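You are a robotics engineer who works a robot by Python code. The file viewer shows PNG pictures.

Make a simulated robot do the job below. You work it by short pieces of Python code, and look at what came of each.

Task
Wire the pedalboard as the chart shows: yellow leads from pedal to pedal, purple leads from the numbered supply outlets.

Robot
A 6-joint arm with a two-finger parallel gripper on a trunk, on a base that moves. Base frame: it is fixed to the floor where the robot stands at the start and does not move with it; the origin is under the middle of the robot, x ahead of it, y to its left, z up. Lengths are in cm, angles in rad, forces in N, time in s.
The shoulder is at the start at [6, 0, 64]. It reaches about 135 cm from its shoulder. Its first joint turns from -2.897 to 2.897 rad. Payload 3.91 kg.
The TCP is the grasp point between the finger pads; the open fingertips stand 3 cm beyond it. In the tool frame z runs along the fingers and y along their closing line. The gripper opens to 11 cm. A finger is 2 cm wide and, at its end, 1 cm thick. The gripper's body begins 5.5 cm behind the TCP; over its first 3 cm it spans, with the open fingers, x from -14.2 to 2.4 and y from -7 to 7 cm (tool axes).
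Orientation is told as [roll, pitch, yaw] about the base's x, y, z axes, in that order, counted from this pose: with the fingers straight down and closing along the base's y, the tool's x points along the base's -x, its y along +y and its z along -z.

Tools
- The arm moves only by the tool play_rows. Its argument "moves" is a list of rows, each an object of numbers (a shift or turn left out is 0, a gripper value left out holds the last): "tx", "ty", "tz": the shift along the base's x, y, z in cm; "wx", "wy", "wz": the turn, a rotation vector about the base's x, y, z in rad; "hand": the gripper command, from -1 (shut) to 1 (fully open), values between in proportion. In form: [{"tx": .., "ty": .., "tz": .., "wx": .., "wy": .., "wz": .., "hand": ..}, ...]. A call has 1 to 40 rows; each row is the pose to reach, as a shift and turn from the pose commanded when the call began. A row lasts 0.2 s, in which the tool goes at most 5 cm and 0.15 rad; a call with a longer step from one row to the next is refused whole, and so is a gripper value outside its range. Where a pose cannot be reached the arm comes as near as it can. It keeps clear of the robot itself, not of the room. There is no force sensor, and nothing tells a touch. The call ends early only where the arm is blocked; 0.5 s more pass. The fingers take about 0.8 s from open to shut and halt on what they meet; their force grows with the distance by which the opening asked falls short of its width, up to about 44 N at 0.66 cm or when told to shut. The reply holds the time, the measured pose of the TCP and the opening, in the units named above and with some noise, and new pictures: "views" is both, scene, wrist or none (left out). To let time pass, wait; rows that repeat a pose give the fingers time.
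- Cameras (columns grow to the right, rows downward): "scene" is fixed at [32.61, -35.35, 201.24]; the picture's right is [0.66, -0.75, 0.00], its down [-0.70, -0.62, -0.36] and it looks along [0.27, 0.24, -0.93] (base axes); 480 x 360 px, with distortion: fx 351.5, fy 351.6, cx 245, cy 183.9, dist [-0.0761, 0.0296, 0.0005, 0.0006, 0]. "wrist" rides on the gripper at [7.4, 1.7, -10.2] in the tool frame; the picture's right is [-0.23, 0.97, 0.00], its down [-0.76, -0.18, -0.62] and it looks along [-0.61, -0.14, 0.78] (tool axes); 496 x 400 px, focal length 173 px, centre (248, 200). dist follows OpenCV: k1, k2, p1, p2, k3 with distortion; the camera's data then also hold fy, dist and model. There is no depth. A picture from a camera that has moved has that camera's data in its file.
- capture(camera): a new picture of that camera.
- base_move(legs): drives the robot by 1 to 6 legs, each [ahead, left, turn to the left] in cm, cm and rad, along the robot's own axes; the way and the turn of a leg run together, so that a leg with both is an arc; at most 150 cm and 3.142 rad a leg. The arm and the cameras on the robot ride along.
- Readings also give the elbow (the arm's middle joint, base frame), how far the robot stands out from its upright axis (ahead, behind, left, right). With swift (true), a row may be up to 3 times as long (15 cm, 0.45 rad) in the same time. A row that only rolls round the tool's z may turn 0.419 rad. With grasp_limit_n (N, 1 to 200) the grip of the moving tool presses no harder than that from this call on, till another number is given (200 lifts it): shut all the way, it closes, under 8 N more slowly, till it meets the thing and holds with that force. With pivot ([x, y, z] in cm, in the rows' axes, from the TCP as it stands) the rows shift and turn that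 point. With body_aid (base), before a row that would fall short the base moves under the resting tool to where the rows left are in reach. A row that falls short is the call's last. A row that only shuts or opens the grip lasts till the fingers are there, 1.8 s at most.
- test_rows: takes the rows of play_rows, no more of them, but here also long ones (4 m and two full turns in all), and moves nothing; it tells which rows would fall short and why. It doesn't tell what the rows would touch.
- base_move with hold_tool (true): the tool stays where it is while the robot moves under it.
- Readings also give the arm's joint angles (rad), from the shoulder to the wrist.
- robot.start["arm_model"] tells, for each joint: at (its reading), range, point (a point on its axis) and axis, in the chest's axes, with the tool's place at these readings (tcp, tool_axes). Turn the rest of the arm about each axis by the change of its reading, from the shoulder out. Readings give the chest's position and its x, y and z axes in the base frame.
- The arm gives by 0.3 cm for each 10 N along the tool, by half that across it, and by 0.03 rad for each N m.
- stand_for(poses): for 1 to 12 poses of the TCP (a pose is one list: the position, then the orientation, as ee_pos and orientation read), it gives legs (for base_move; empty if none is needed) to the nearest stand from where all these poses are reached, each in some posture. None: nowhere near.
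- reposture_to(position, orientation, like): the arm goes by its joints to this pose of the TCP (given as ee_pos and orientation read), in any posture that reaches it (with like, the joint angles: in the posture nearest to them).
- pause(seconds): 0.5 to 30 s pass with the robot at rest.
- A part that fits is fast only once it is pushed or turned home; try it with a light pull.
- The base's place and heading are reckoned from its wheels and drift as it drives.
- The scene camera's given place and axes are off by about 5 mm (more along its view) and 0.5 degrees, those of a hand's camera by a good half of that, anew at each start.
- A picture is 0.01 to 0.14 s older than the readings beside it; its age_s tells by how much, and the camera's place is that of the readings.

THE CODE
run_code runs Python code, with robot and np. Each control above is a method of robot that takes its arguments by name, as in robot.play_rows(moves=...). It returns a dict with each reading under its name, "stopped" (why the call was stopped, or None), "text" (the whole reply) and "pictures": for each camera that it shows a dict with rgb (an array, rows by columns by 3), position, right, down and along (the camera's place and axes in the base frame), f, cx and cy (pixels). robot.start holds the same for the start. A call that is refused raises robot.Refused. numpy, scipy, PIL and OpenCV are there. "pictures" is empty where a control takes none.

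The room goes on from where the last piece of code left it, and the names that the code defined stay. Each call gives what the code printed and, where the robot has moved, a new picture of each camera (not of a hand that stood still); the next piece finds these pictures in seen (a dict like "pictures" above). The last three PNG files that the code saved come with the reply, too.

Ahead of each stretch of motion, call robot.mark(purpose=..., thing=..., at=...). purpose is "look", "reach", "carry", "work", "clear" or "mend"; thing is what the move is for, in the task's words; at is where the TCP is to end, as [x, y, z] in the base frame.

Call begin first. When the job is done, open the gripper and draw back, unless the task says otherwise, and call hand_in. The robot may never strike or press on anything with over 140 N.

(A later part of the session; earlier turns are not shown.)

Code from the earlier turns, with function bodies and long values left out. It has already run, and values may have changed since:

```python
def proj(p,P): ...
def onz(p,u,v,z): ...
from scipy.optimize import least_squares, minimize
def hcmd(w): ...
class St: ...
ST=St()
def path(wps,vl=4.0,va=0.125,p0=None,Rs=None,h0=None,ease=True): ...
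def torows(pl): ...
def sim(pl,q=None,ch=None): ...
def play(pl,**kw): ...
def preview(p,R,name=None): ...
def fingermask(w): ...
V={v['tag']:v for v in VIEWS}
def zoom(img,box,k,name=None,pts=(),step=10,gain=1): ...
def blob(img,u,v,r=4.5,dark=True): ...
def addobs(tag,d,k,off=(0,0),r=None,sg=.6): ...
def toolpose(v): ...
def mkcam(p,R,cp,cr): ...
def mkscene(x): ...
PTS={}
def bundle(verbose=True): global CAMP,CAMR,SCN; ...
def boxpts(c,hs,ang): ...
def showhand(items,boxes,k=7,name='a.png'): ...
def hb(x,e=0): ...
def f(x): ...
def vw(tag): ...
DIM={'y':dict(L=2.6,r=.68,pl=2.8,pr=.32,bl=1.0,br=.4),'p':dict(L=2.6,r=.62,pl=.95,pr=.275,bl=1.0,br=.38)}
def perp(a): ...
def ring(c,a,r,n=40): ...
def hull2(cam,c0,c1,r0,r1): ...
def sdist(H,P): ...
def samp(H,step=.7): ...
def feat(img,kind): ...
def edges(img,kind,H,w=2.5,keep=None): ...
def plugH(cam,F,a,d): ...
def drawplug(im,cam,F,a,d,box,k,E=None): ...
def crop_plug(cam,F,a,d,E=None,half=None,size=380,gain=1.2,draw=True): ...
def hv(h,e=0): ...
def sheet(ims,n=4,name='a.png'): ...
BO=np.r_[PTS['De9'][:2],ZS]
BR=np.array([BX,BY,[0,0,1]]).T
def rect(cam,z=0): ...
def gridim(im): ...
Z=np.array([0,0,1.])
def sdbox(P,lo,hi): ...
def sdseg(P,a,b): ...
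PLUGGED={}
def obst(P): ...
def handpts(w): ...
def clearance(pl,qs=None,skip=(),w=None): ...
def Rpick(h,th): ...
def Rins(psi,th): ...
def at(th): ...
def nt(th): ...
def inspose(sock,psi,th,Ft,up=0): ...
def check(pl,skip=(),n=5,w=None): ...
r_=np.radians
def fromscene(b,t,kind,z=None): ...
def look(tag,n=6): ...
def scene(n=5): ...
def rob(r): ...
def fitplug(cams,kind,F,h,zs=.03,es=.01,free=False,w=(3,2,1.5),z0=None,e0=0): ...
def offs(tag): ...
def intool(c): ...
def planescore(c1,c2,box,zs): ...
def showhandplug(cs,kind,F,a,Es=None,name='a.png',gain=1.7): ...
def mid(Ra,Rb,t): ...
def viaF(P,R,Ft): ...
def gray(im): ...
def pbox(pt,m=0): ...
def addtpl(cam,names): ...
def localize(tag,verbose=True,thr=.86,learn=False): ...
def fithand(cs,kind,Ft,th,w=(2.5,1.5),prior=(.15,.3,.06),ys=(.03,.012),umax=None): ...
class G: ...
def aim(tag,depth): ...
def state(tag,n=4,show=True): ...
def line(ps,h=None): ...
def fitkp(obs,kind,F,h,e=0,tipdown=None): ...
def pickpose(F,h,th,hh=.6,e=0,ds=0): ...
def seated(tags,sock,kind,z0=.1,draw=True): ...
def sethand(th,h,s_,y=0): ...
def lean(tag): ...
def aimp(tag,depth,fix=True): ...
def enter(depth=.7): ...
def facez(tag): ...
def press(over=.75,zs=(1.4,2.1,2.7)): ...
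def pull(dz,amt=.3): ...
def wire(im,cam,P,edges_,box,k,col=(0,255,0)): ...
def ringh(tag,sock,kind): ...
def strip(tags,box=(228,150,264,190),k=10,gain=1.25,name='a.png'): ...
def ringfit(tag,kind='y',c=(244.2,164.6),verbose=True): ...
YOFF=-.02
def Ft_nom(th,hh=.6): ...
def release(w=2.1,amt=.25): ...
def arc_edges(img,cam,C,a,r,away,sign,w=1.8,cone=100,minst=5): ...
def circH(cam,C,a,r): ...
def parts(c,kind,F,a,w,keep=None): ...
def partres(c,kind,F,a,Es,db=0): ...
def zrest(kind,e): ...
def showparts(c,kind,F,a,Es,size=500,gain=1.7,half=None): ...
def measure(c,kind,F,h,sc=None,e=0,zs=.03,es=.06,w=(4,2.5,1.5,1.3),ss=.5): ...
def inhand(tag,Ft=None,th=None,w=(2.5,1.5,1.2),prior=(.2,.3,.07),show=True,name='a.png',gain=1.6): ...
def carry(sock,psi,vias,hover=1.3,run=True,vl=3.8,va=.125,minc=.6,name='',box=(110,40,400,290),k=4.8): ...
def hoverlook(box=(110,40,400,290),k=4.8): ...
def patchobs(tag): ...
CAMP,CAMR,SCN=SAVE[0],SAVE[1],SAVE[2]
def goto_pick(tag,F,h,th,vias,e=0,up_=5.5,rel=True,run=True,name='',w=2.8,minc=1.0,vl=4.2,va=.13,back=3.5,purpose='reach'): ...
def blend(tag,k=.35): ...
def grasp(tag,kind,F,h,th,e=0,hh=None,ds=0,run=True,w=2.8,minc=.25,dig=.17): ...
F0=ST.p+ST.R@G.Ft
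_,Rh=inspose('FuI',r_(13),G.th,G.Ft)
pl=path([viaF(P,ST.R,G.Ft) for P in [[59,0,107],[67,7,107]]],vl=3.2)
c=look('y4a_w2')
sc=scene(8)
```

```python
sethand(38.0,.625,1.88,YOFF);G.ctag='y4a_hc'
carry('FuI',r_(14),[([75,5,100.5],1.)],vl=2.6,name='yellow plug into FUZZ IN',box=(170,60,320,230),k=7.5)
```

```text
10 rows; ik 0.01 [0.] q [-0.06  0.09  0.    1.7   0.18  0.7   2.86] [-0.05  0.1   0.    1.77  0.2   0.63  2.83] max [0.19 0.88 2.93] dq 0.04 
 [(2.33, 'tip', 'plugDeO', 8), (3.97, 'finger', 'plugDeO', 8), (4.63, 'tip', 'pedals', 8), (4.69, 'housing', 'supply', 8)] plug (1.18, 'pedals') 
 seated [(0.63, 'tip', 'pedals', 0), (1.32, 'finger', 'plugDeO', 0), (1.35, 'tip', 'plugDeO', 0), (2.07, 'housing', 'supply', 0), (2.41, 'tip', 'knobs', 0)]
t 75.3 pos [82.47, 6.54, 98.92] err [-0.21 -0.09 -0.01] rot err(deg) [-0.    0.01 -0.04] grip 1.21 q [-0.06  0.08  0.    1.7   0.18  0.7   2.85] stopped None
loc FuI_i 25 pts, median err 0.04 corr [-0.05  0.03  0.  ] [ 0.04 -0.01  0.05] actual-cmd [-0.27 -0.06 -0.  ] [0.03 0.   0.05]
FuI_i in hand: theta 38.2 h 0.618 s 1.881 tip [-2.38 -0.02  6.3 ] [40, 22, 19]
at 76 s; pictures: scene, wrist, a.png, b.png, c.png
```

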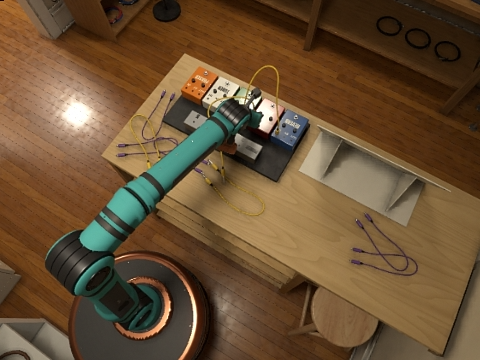

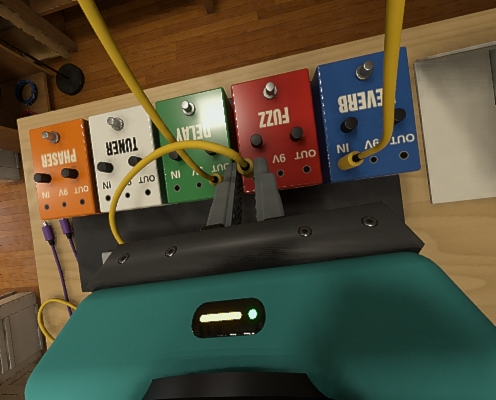

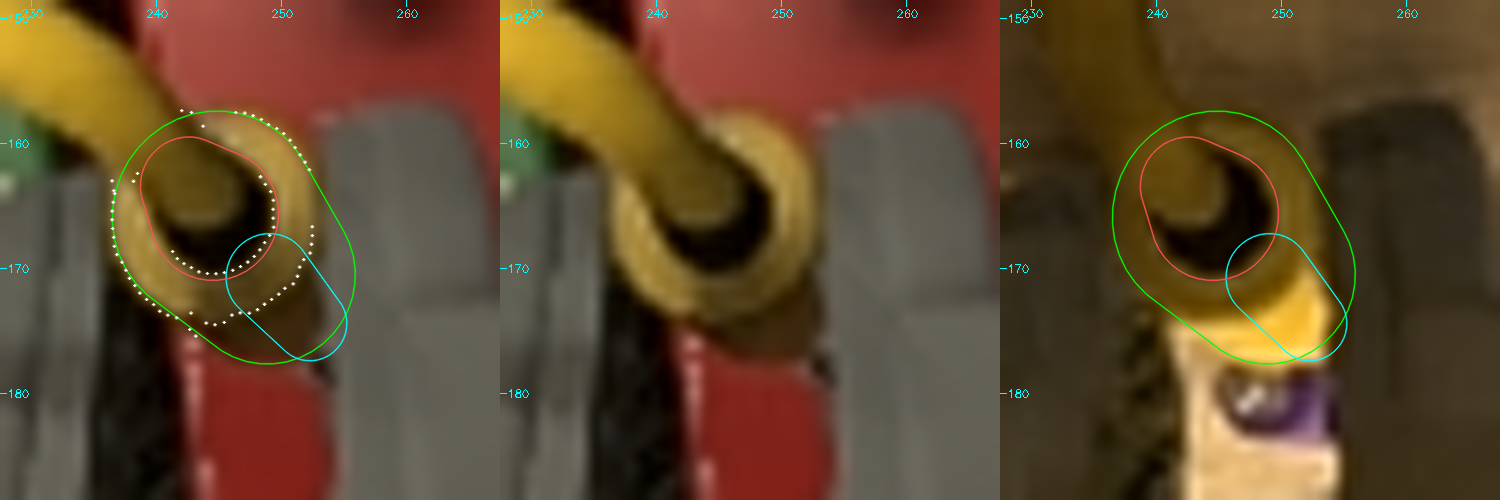

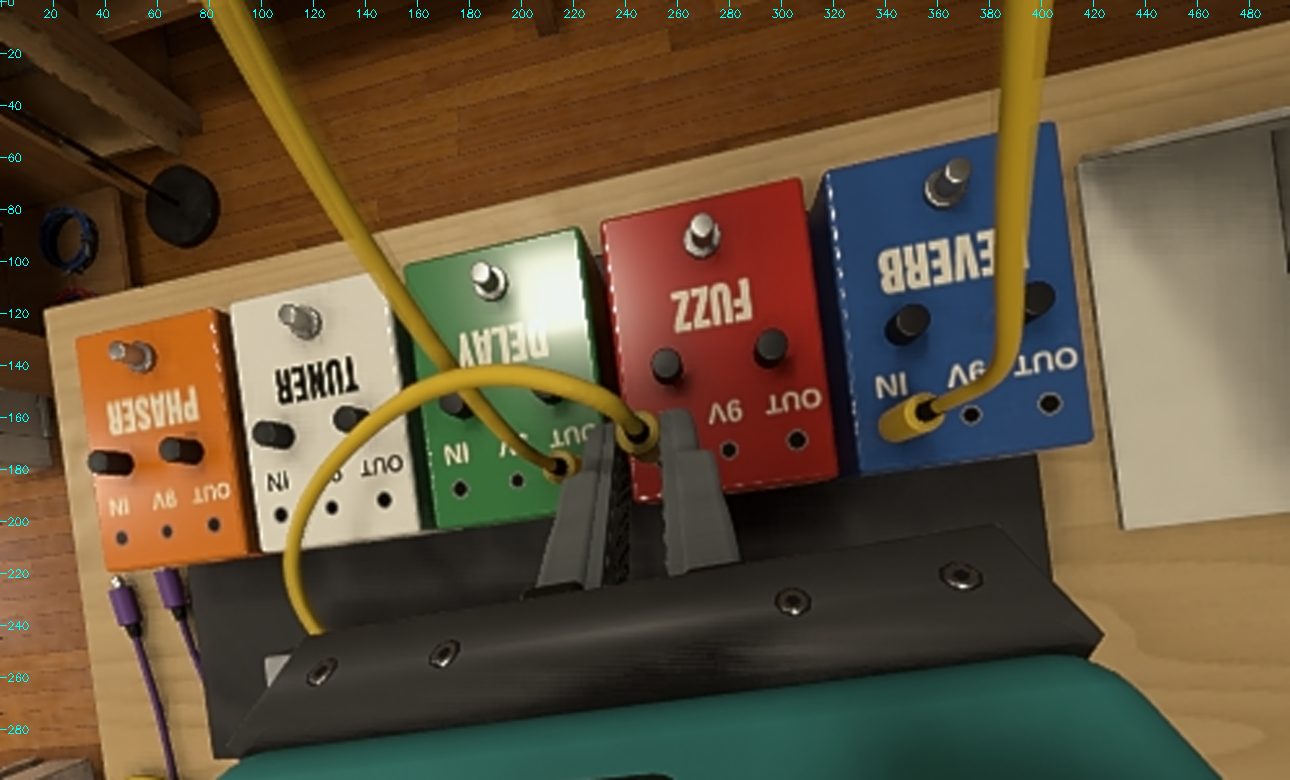

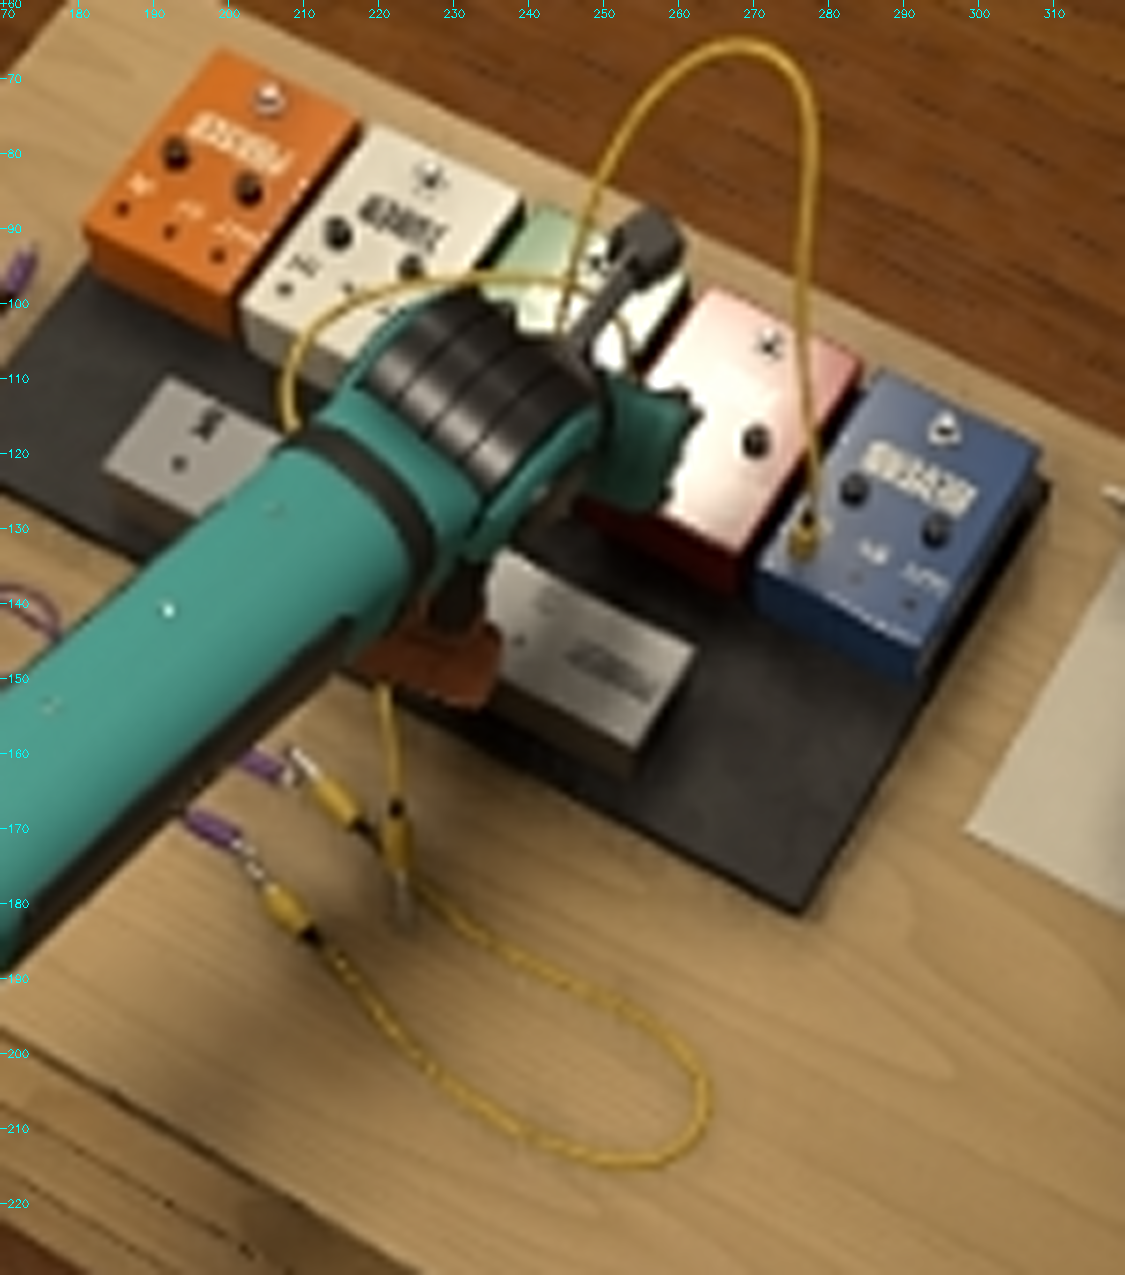

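```python
def press(over=.6,zs=(1.4,2.1,2.7)):
    pl_=DIM[G.kind]['pl'];play([aimp(G.htag,z) for z in(*zs,pl_+over*.6,pl_+over)])
    state(G.sock+'_k');dz=offs(G.sock+'_k')[0][2]-offs(G.sock+'_j')[0][2];print('pressed: deflection',dz.round(2));return dz
def finish(over=.6,amt=.27):
    dz=enter()
    if dz>.15: print('ENTRY BLOCKED');return
    dz=press(over);rot=np.degrees(np.linalg.norm(offs(G.sock+'_k')[1]));fz=facez(G.sock+'_k')
    if G.kind=='y': ringfit(G.sock+'_k',c=proj(intool(vw(G.htag)),G.Ft-at(G.th)*2.6)[0])
    if dz>.3 and fz<.22 and rot<1.6: pull(dz,amt)
    else: print('NOT PULLED',dz,fz,rot)
    strip([t for t in(G.sock+'_i',G.sock+'_j',G.sock+'_k',G.sock+'_m') if t in V])
sethand(38.1,.62,1.88,YOFF);finish()
sc=scene(8);zoom(sc['rgb'],(180,130,270,220),12,'c.png',gain=1.3);
```

```text
tip-socket at hover [0.08 0.14 1.2 ]
t 77.0 pos [82.44, 6.54, 97.27] err [-0.15  0.05  0.25] rot err(deg) [ 0.05  0.12 -0.01] grip 1.21 q [-0.05  0.09  0.    1.73  0.19  0.67  2.84] stopped None
loc FuI_j 23 pts, median err 0.06 corr [-0.13 -0.11 -0.04] [0.04 0.01 0.04] actual-cmd [-0.26 -0.07  0.15] [0.04 0.08 0.04]
FuI_j tip-socket [ 0.01 -0.01 -0.55] face over top 2.25
held back by 0.15
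ENTRY BLOCKED
at 77 s; pictures: scene, wrist, c.png
```

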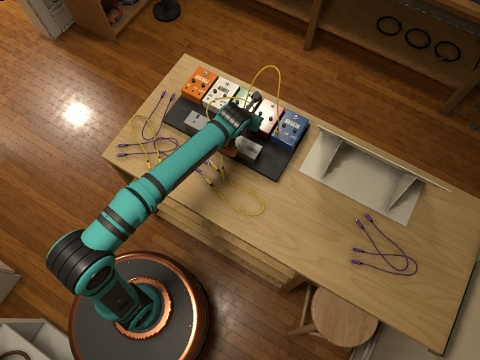

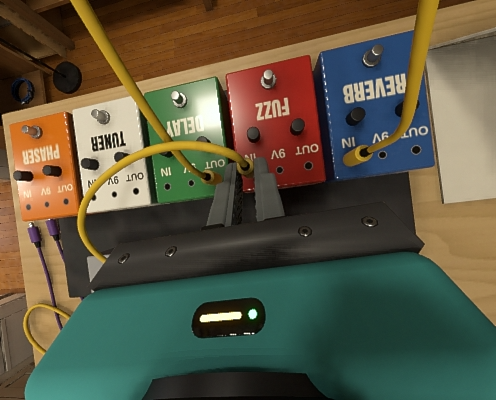

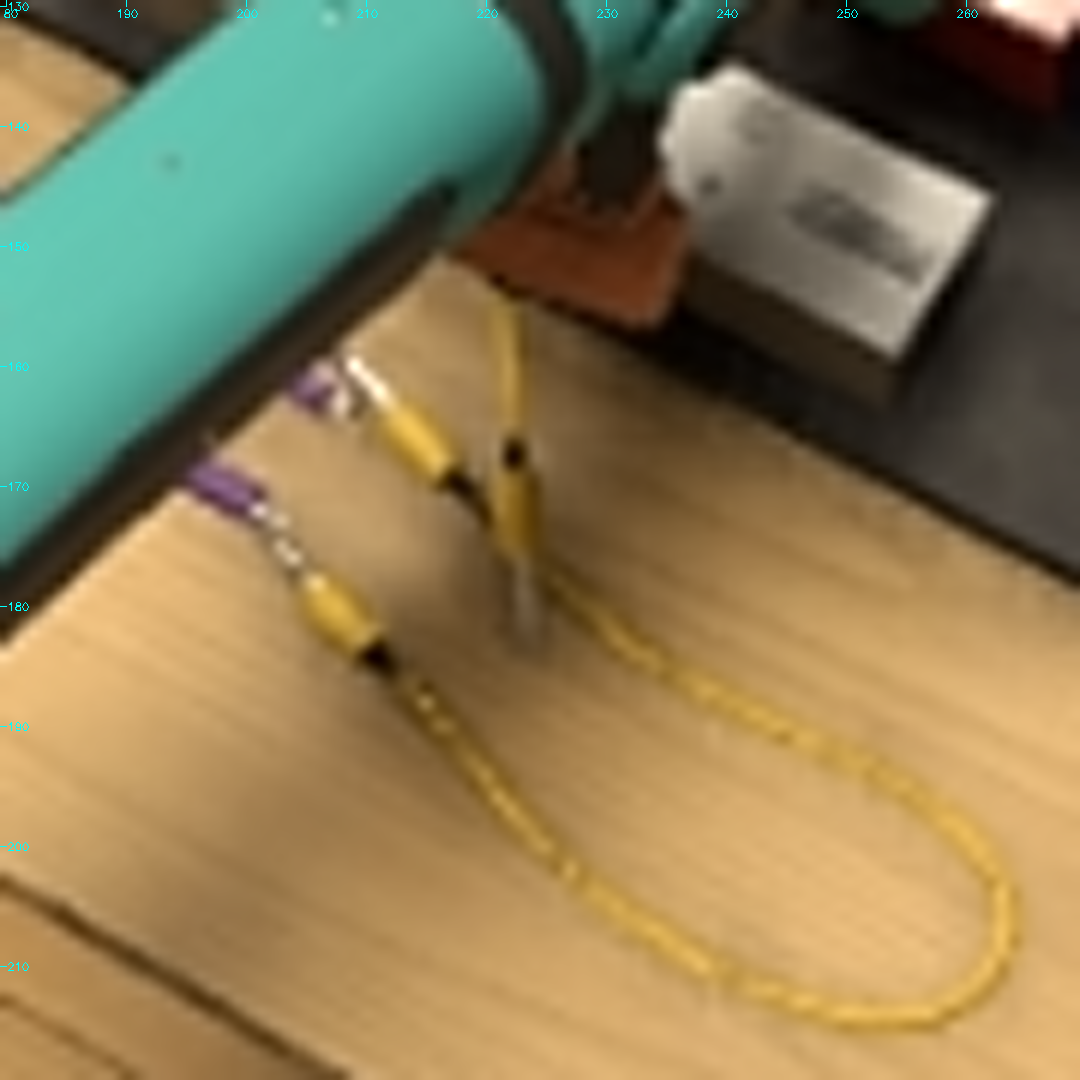

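```python
def aimp(tag,depth,fix=True,zo=None):
    p,R=V[tag]['tp'];pc,Rc=V[tag]['cmd']
    if fix: Rc,R=lean(tag)
    o=p-pc;o[2]=.12;tip=pc+o+R@(G.Ft+at(G.th)*DIM[G.kind]['pl']);return (pc+(PTS[G.sock]-Z*depth-tip),Rc,ST.h)
def tipdepth(tag): return -(facez(tag)-DIM[G.kind]['pl'])
def finish2(over=.6,amt=.27):
    dz=press(over);dz=offs(G.sock+'_k')[0][2]-.12;rot=np.degrees(np.linalg.norm(offs(G.sock+'_k')[1]-offs(G.sock+'_j')[1]));fz=facez(G.sock+'_k')
    if G.kind=='y': ringfit(G.sock+'_k',c=proj(intool(vw(G.htag)),G.Ft-at(G.th)*2.6)[0])
    if dz>.3 and fz<.22 and rot<1.6: pull(dz,amt)
    else: print('NOT PULLED',dz,fz,rot)
    strip([t for t in(G.sock+'_i',G.sock+'_j',G.sock+'_k',G.sock+'_m') if t in V])
def finish(over=.6,amt=.27):
    enter()
    if tipdepth(G.sock+'_j')<.45: print('ENTRY BLOCKED');strip([G.sock+'_i',G.sock+'_j']);return
    finish2(over,amt)
finish2()
sc=scene(8);zoom(sc['rgb'],(180,130,270,220),12,'c.png',gain=1.3);
```

```text
t 78.3 pos [82.4, 6.38, 94.95] err [-0.19 -0.11  0.75] rot err(deg) [ 0.15 -0.86 -0.06] grip 1.2 q [-0.05  0.09  0.    1.77  0.21  0.61  2.82] stopped None
loc FuI_k 18 pts, median err 0.07 corr [-0.12 -0.09  0.02] [ 0.02 -0.02  0.05] actual-cmd [-0.33 -0.11  0.75] [ 0.19 -0.92  0.  ]
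FuI_k tip-socket [ 0.05 -0.03 -2.73] face over top 0.07
pressed: deflection 0.6
FuI_k [244.42 165.33   4.88] [244.8  166.16   8.47] ring in tool [ 0.96 -0.02  2.04] ring over top 2.66
t 79.4 pos [82.45, 6.39, 94.97] err [-0.14 -0.1  -0.13] rot err(deg) [ 0.02 -0.12 -0.02] grip 1.2 q [-0.05  0.09  0.    1.77  0.2   0.63  2.83] stopped None
loc FuI_m 19 pts, median err 0.07 corr [-0.05 -0.01 -0.05] [ 0.02 -0.06 -0.02] actual-cmd [-0.27 -0.1  -0.13] [ 0.04 -0.25 -0.01]
FuI_m tip-socket [ 0.03 -0.04 -2.74] face over top 0.06
pull: plug rose by -0.001 of 0.27
at 79 s; pictures: scene, wrist, a.png, c.png
```

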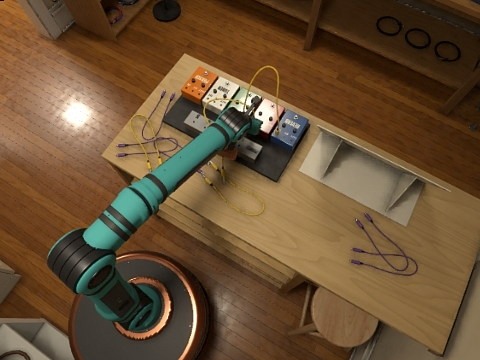

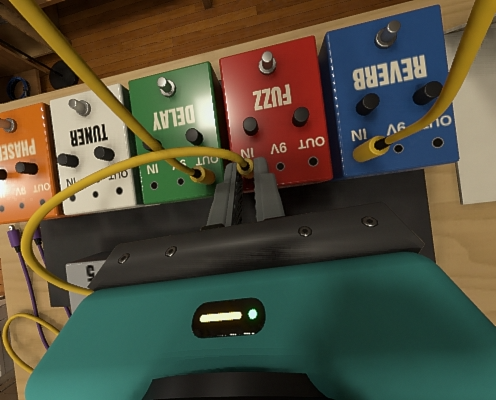

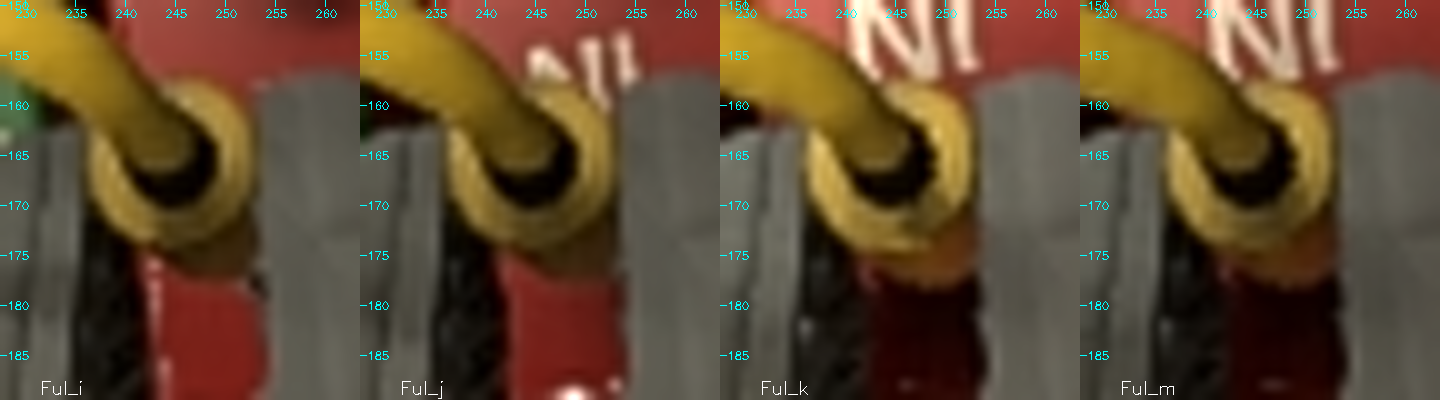

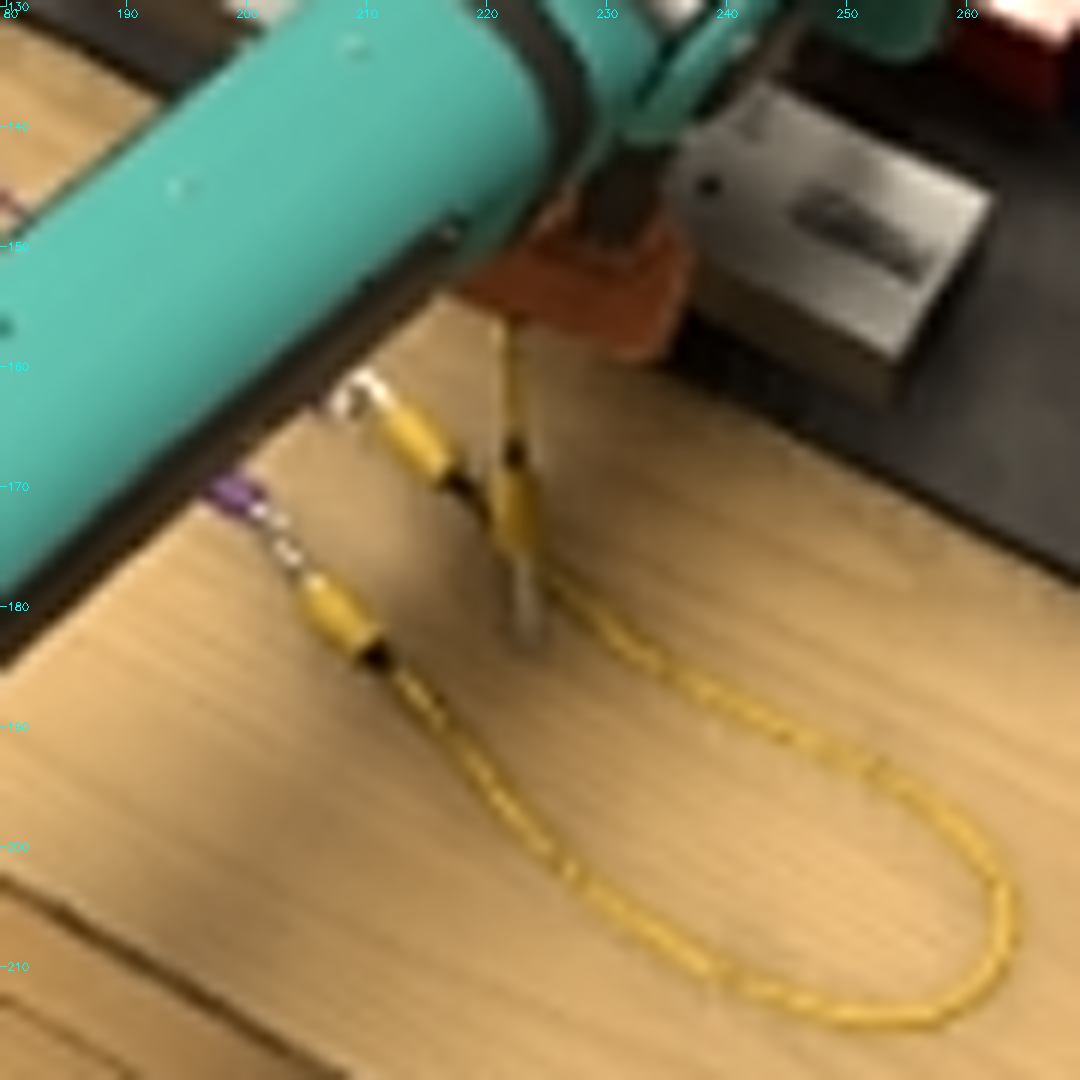

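```python
PLUGGED['FuI']='y'
def fromscene_tilt(b,t,kind,e):
    d=DIM[kind];zF=zrest(kind,e);B=onz(SCN,*b,zF-(d['L']+d['bl'])*np.sin(e));T_=onz(SCN,*t,zF+d['pl']*np.sin(e));a=(T_-B)/np.linalg.norm(T_-B);tot=d['bl']+d['L']+d['pl']
    F=(B+T_)/2+a*(tot/2-d['pl']);print('e',np.degrees(e).round(),'len',np.linalg.norm(T_-B).round(2),'of',tot,'F',F,'heading',np.degrees(np.arctan2(a[1],a[0])).round(1),'board',((F-BO)@BR)[:2]);return F,np.arctan2(a[1],a[0])
for e in(0,-10,-20,-30,-40): fromscene_tilt((222.2,165.8),(223.2,183.7),'y',r_(e))
sc0=sc;e=r_(-24);F,h=fromscene_tilt((222.2,165.8),(223.2,183.7),'y',e)
c=goto_pick('y4b2_h',F,h,r_(39),[([72,3,102.5],.2)],e=e,up_=5.5,name='other plug of the yellow lead in FUZZ IN',vl=3.2)
if c:
    c=blend('y4b2_h');sc=scene();zoom(c['rgb'],(0,0,496,260),3,'b.png',step=20,pts=[tuple(proj(c,F+hv(h,e)*s_)[0]) for s_ in(-2.6,0,2.8)]);zoom(sc['rgb'],(170,60,320,230),7.5,'c.png')
```

```text
e 0.0 len 6.95 of 6.4 F [62.69  2.35 85.78] heading -134.4 board [-22.06  -7.31]
e -10.0 len 6.57 of 6.4 F [62.64  2.28 85.88] heading -134.8 board [-22.12  -7.36]
e -20.0 len 6.39 of 6.4 F [62.51  2.13 86.3 ] heading -135.3 board [-22.28  -7.49]
e -30.0 len 6.41 of 6.4 F [62.4   1.99 86.69] heading -135.8 board [-22.41  -7.6 ]
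e -40.0 len 6.59 of 6.4 F [62.31  1.87 87.05] heading -136.4 board [-22.53  -7.7 ]
e -24.0 len 6.37 of 6.4 F [62.47  2.07 86.46] heading -135.5 board [-22.33  -7.53]
16 rows; ik 0.02 [0.] q [-0.16  0.13  0.    1.69 -0.27  1.72  2.54] [-0.16  0.13  0.    1.78 -0.27  1.62  2.56] max [0.27 1.72 2.83] dq 0.12 
 [(5.36, 'finger', 'supply', 11), (5.5, 'tip', 'plugFuI', 0), (5.62, 'tip', 'supply', 11), (5.98, 'tip', 'plugDeO', 0)] 
 at grasp [(1.52, 'tip', 'table', 0), (2.54, 'palm', 'supply', 0), (3.03, 'camera', 'supply', 0), (3.66, 'finger', 'supply', 0), (3.66, 'finger', 'table', 0)]
t 83.8 pos [64.56, 4.18, 95.23] err [-0.14  0.02  0.11] rot err(deg) [-0.06 -0.08  0.17] grip 2.78 q [-0.16  0.12  0.    1.7  -0.27  1.72  2.54] stopped None
at 84 s; pictures: scene, wrist, b.png, c.png
```

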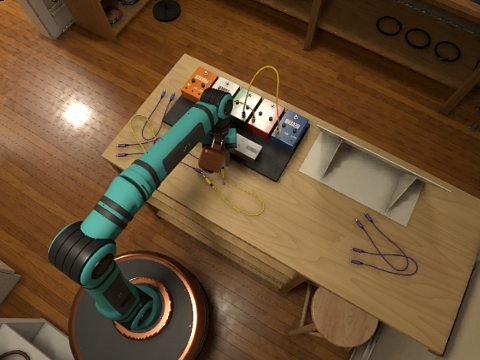

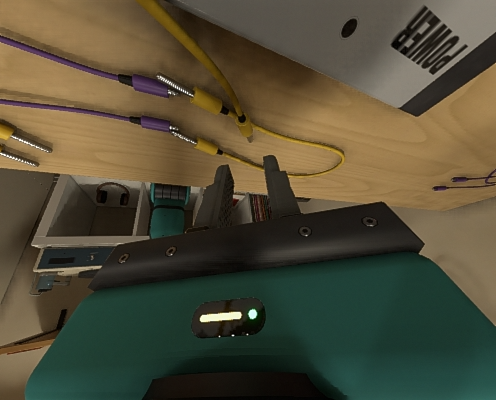

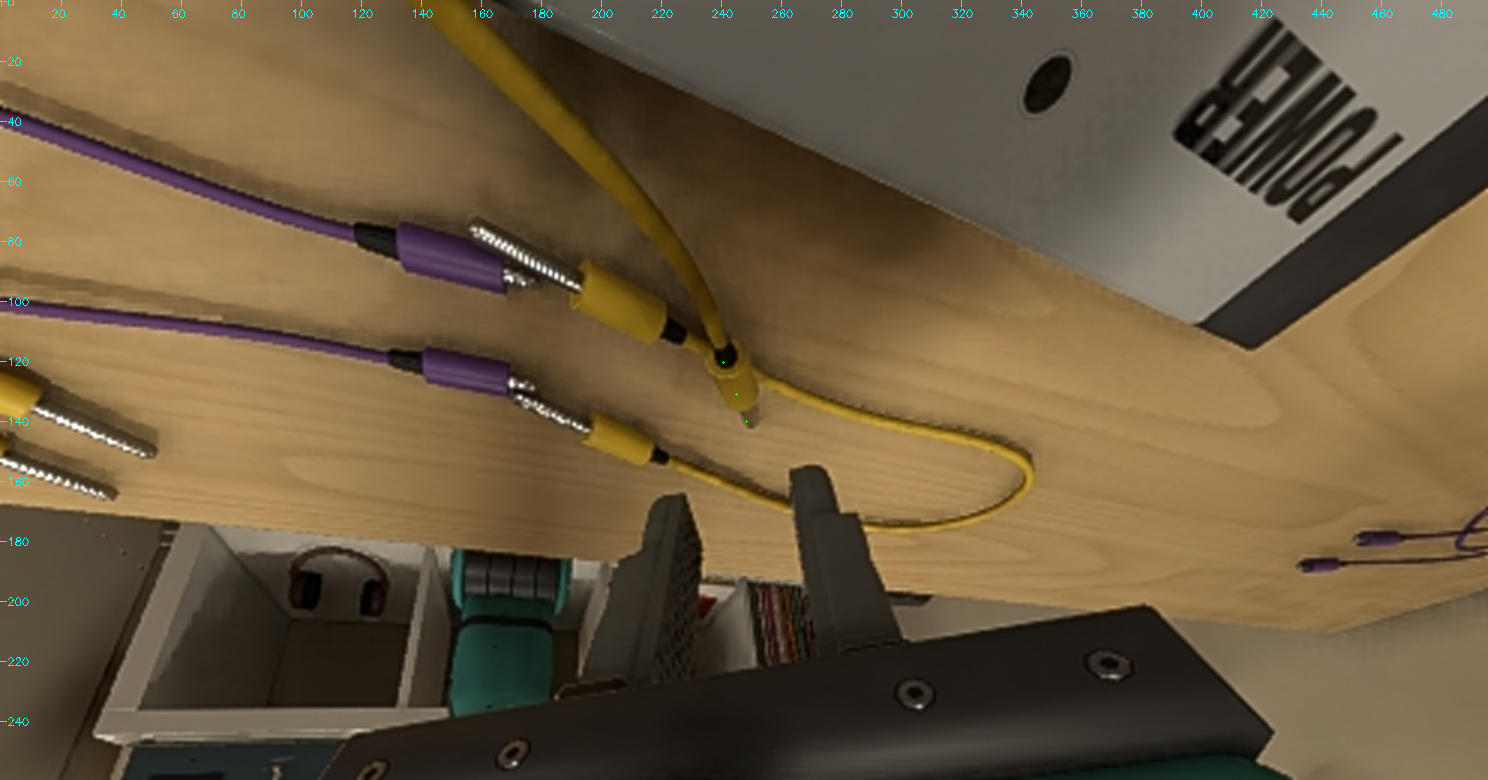

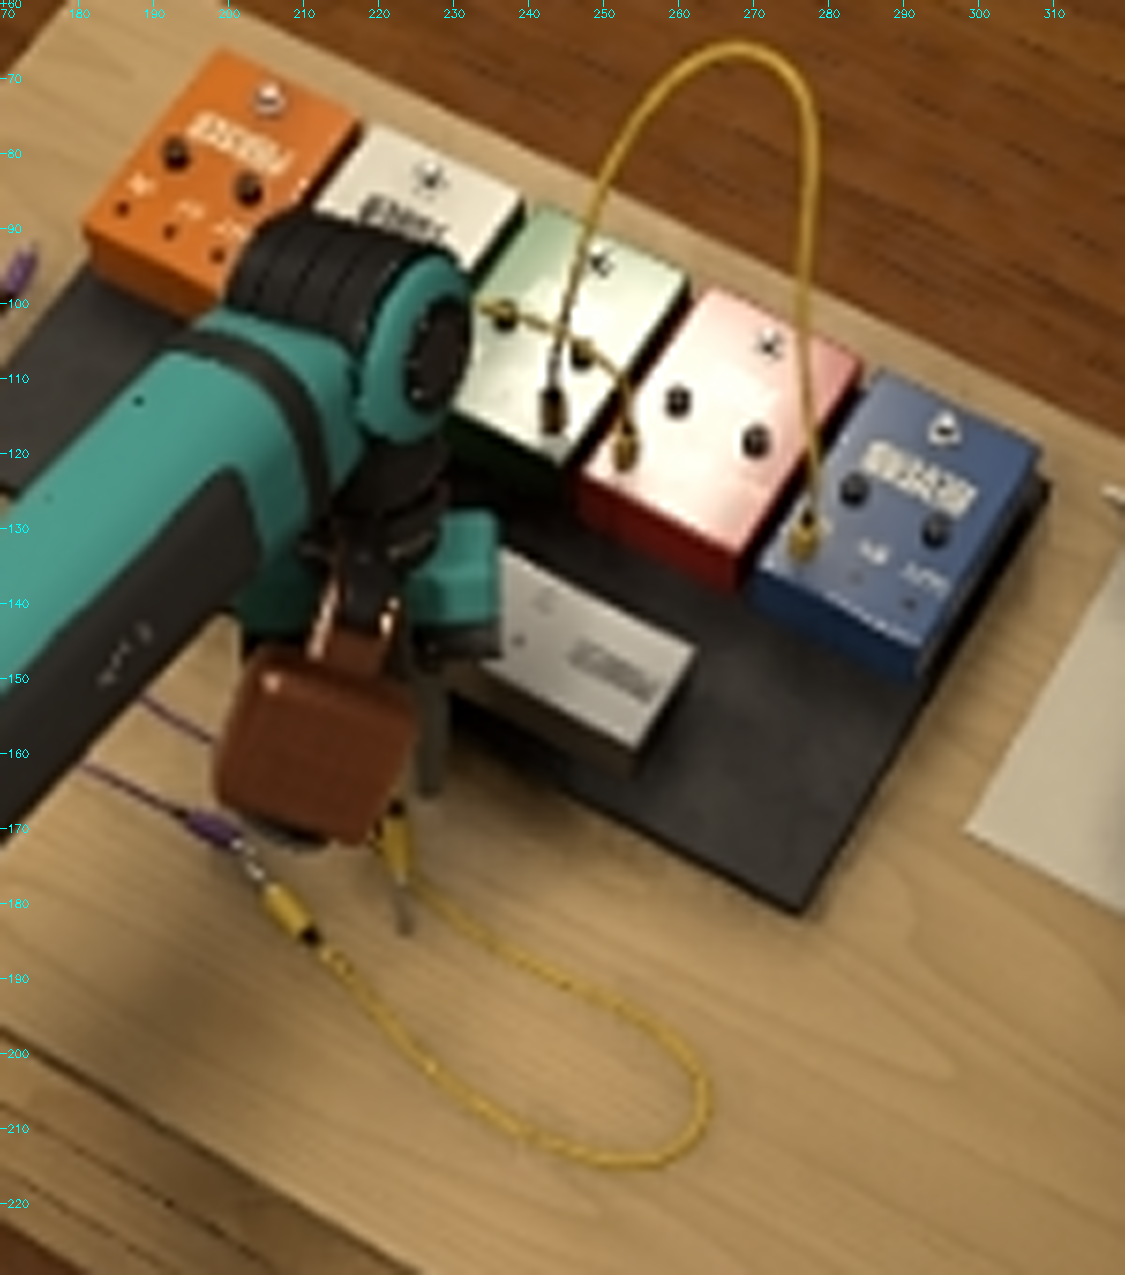

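```python
def measure(c,kind,F,h,sc=None,e=0,zs=.03,es=.06,w=(4,2.5,1.5,1.3),ss=.2,kp=None,tipuv=None):
    x=np.r_[F,h,e,0];F0=np.array(F);d=DIM[kind]
    def extra(x):
        a=hv(x[3],x[4]);r=[]
        if kp: r+=list(((proj(SCN,[x[:3]-a*(d['L']+d['bl']),x[:3]+a*d['pl']])-np.array(kp))/.5).ravel())
        if tipuv: r+=list((proj(c,x[:3]+a*(d['pl']-d['pr']))[0]-tipuv)/.4)
        return np.array(r)
    for ww in w:
        Es=parts(c,kind,x[:3],hv(x[3],x[4]),ww)
        x=least_squares(lambda x:np.r_[partres(c,kind,x[:3],hv(x[3],x[4]),Es,x[5]),(x[2]-zrest(kind,x[4]))/zs,(x[4]-e)/es,x[5]/.2,(x[:3]-F0)@hv(h)/ss,extra(x)],x).x
    F,a=x[:3],hv(x[3],x[4]);print('fit F',F,'heading',np.degrees(x[3]).round(1),'elev',np.degrees(x[4]).round(1),'over rest',(F[2]-zrest(kind,x[4])).round(2),'along shift',((F-F0)@hv(h)).round(2),[len(E) for E,_ in Es],extra(x))
    ims=showparts(c,kind,F,a,Es)
    if sc: ims.append(crop_plug(sc,F,a,DIM[kind],size=500))
    sheet(ims,3);return F,x[3],x[4]
Fg,hg,eg=measure(c,'y',F,h,sc0,e=r_(-18),zs=.15,es=.2,ss=1,kp=[(222.2,165.8),(223.2,183.7)],tipuv=(249.6,139.8))
for th in (38,39,40): print(th,clearance([(*pickpose(Fg,hg,r_(th),.75,eg),hcmd(2.6))])[:4])
```

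```text
fit F [62.56  1.95 86.43] heading -135.0 elev -21.2 over rest 0.09 along shift 0.02 [84, 18, 11] [ 0.75  0.09  0.98  0.22  0.08 -0.57]
38 [(1.26, 'tip', 'table', 0), (1.91, 'palm', 'supply', 0), (1.92, 'camera', 'supply', 0), (3.15, 'finger', 'supply', 0)]
39 [(1.26, 'tip', 'table', 0), (2.01, 'palm', 'supply', 0), (2.15, 'camera', 'supply', 0), (3.28, 'finger', 'supply', 0)]
40 [(1.26, 'tip', 'table', 0), (2.11, 'palm', 'supply', 0), (2.37, 'camera', 'supply', 0), (3.36, 'finger', 'table', 0)]
at 84 s; pictures: a.png
```

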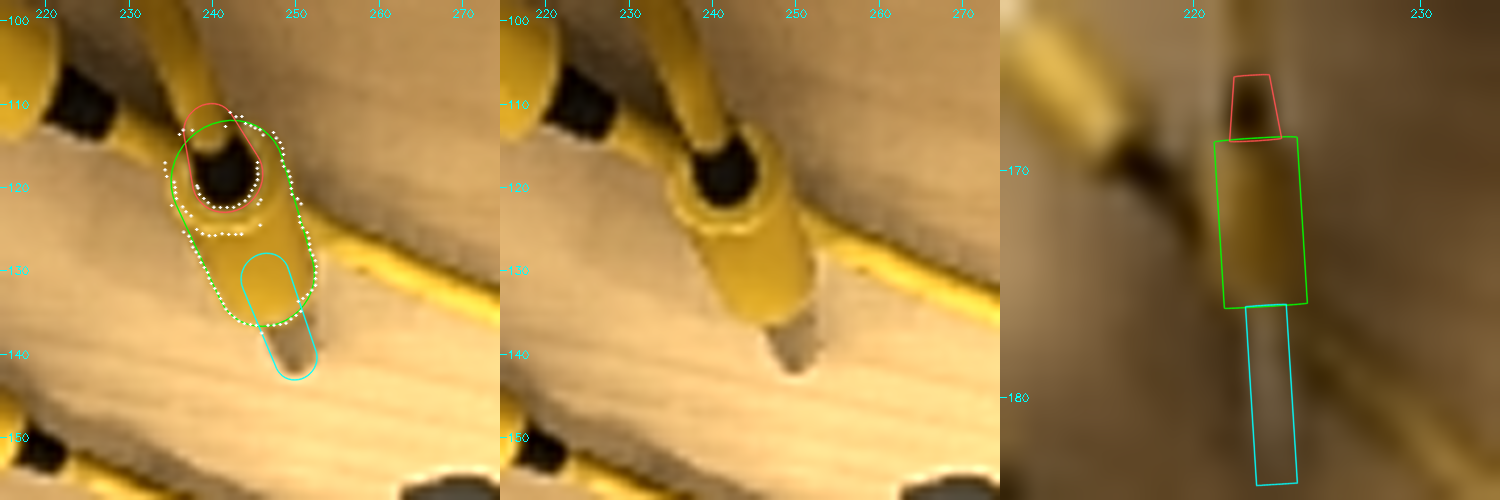

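```python
c=grasp('y4b2_h','y',Fg,hg,r_(38.5),eg,hh=.76,w=2.6)
```

```text
h 0.76 offset [-0.2  -0.02  0.17] [(1.25, 'tip', 'table', 3), (1.95, 'palm', 'supply', 3), (2.02, 'camera', 'supply', 3), (3.2, 'finger', 'supply', 3), (3.32, 'finger', 'table', 3)]
t 85.5 pos [64.56, 3.91, 89.34] err [-0.05  0.08  0.03] rot err(deg) [ 0.01  0.26 -0.  ] grip 1.19 q [-0.17  0.15  0.    1.77 -0.3   1.66  2.56] stopped None
actual-cmd [-0.09  0.03  0.11]
y4b2_hc in hand: theta 38.9 h 0.535 s 1.994 tip [-2.43 -0.02  6.39] [48, 23, 13]
at 86 s; pictures: scene, wrist, a.png
```

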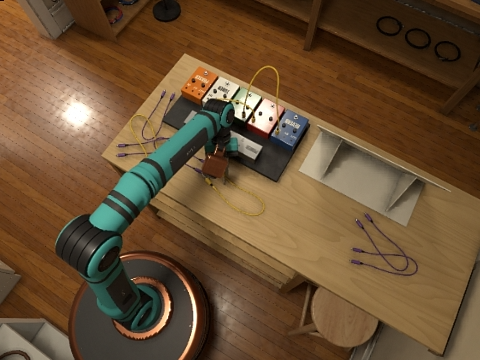

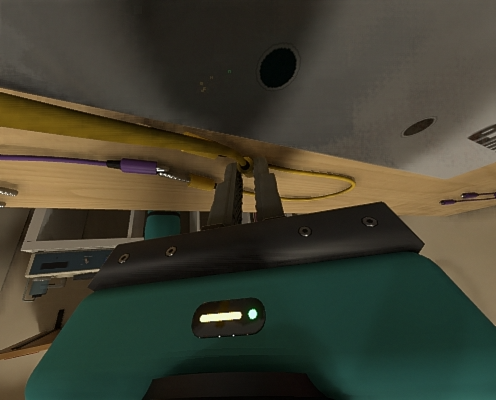

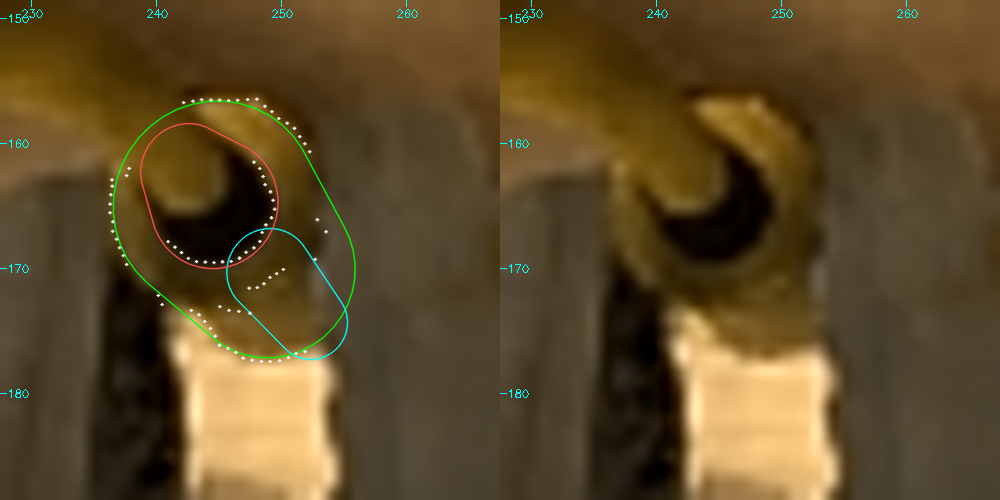

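```python
ZT=85.0;ZP=ZT+.65
def regrip(dn,da,w=1.9):
    R=ST.R;q=ST.p+R@(-dn*nt(G.th)+da*at(G.th))
    play([(ST.p,R,hcmd(w)),(q,R,hcmd(w)),(q,R,-1.)]);G.ctag=G.ctag+'2';look(G.ctag);F_,t_,_=inhand(G.ctag,prior=(.2,.3,.03));G.fit=(F_,t_)
robot.mark(purpose='mend',thing='shallow grip on the yellow plug',at=(ST.p-Z*.25).tolist())
regrip(.24,.17)
```

```text
t 86.8 pos [64.52, 3.87, 89.26] err [-0.04  0.1   0.23] rot err(deg) [-0.15  0.01  0.06] grip 1.2 q [-0.17  0.15  0.    1.77 -0.3   1.66  2.57] stopped None
y4b2_hc2 in hand: theta 39.5 h 0.58 s 1.973 tip [-2.49 -0.02  6.31] [54, 22, 15]
at 87 s; pictures: scene, wrist, a.png
```

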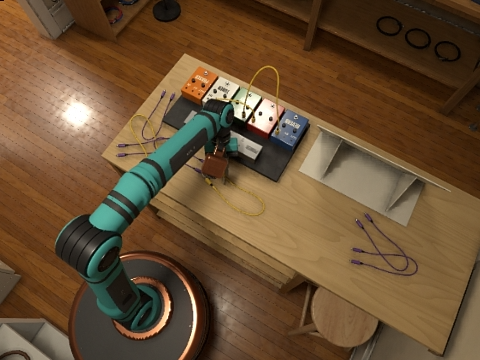

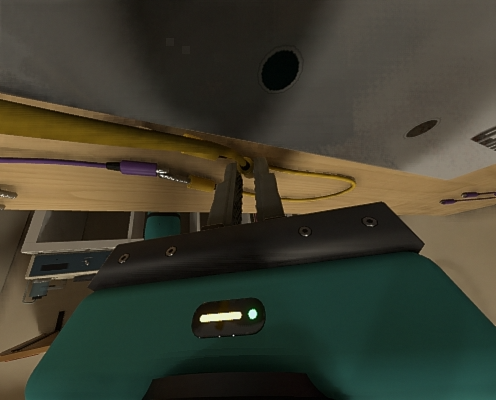

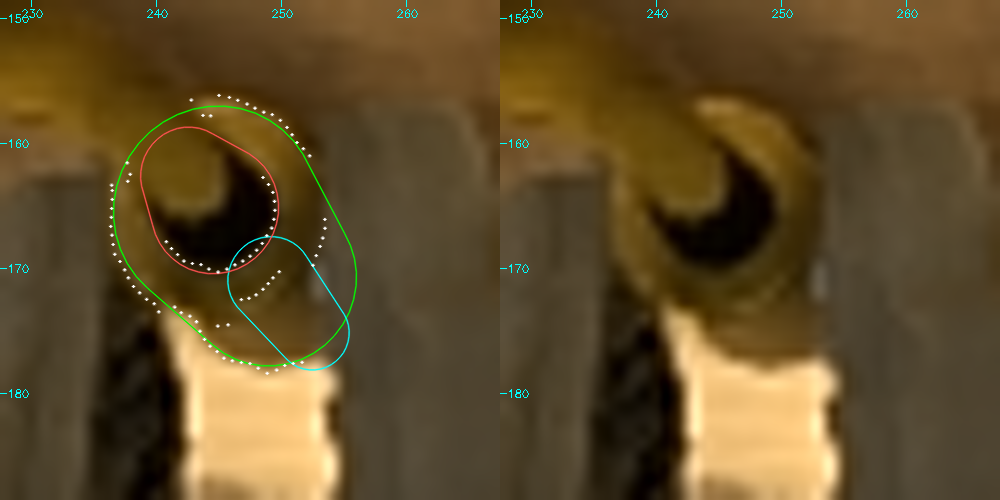

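```python
import inspect
sc=scene();zoom(sc['rgb'],(60,20,420,340),3.6,'b.png',step=20)
c=look('now');zoom(c['rgb'],(0,0,496,400),2.4,'c.png',step=20)
sethand(39.3,.58,1.97,YOFF);inhand('now',prior=(.2,.3,.03))
```

```text
now in hand: theta 39.7 h 0.574 s 2.005 tip [-2.51 -0.02  6.33] [54, 21, 15]
at 87 s; pictures: b.png, c.png, a.png
```

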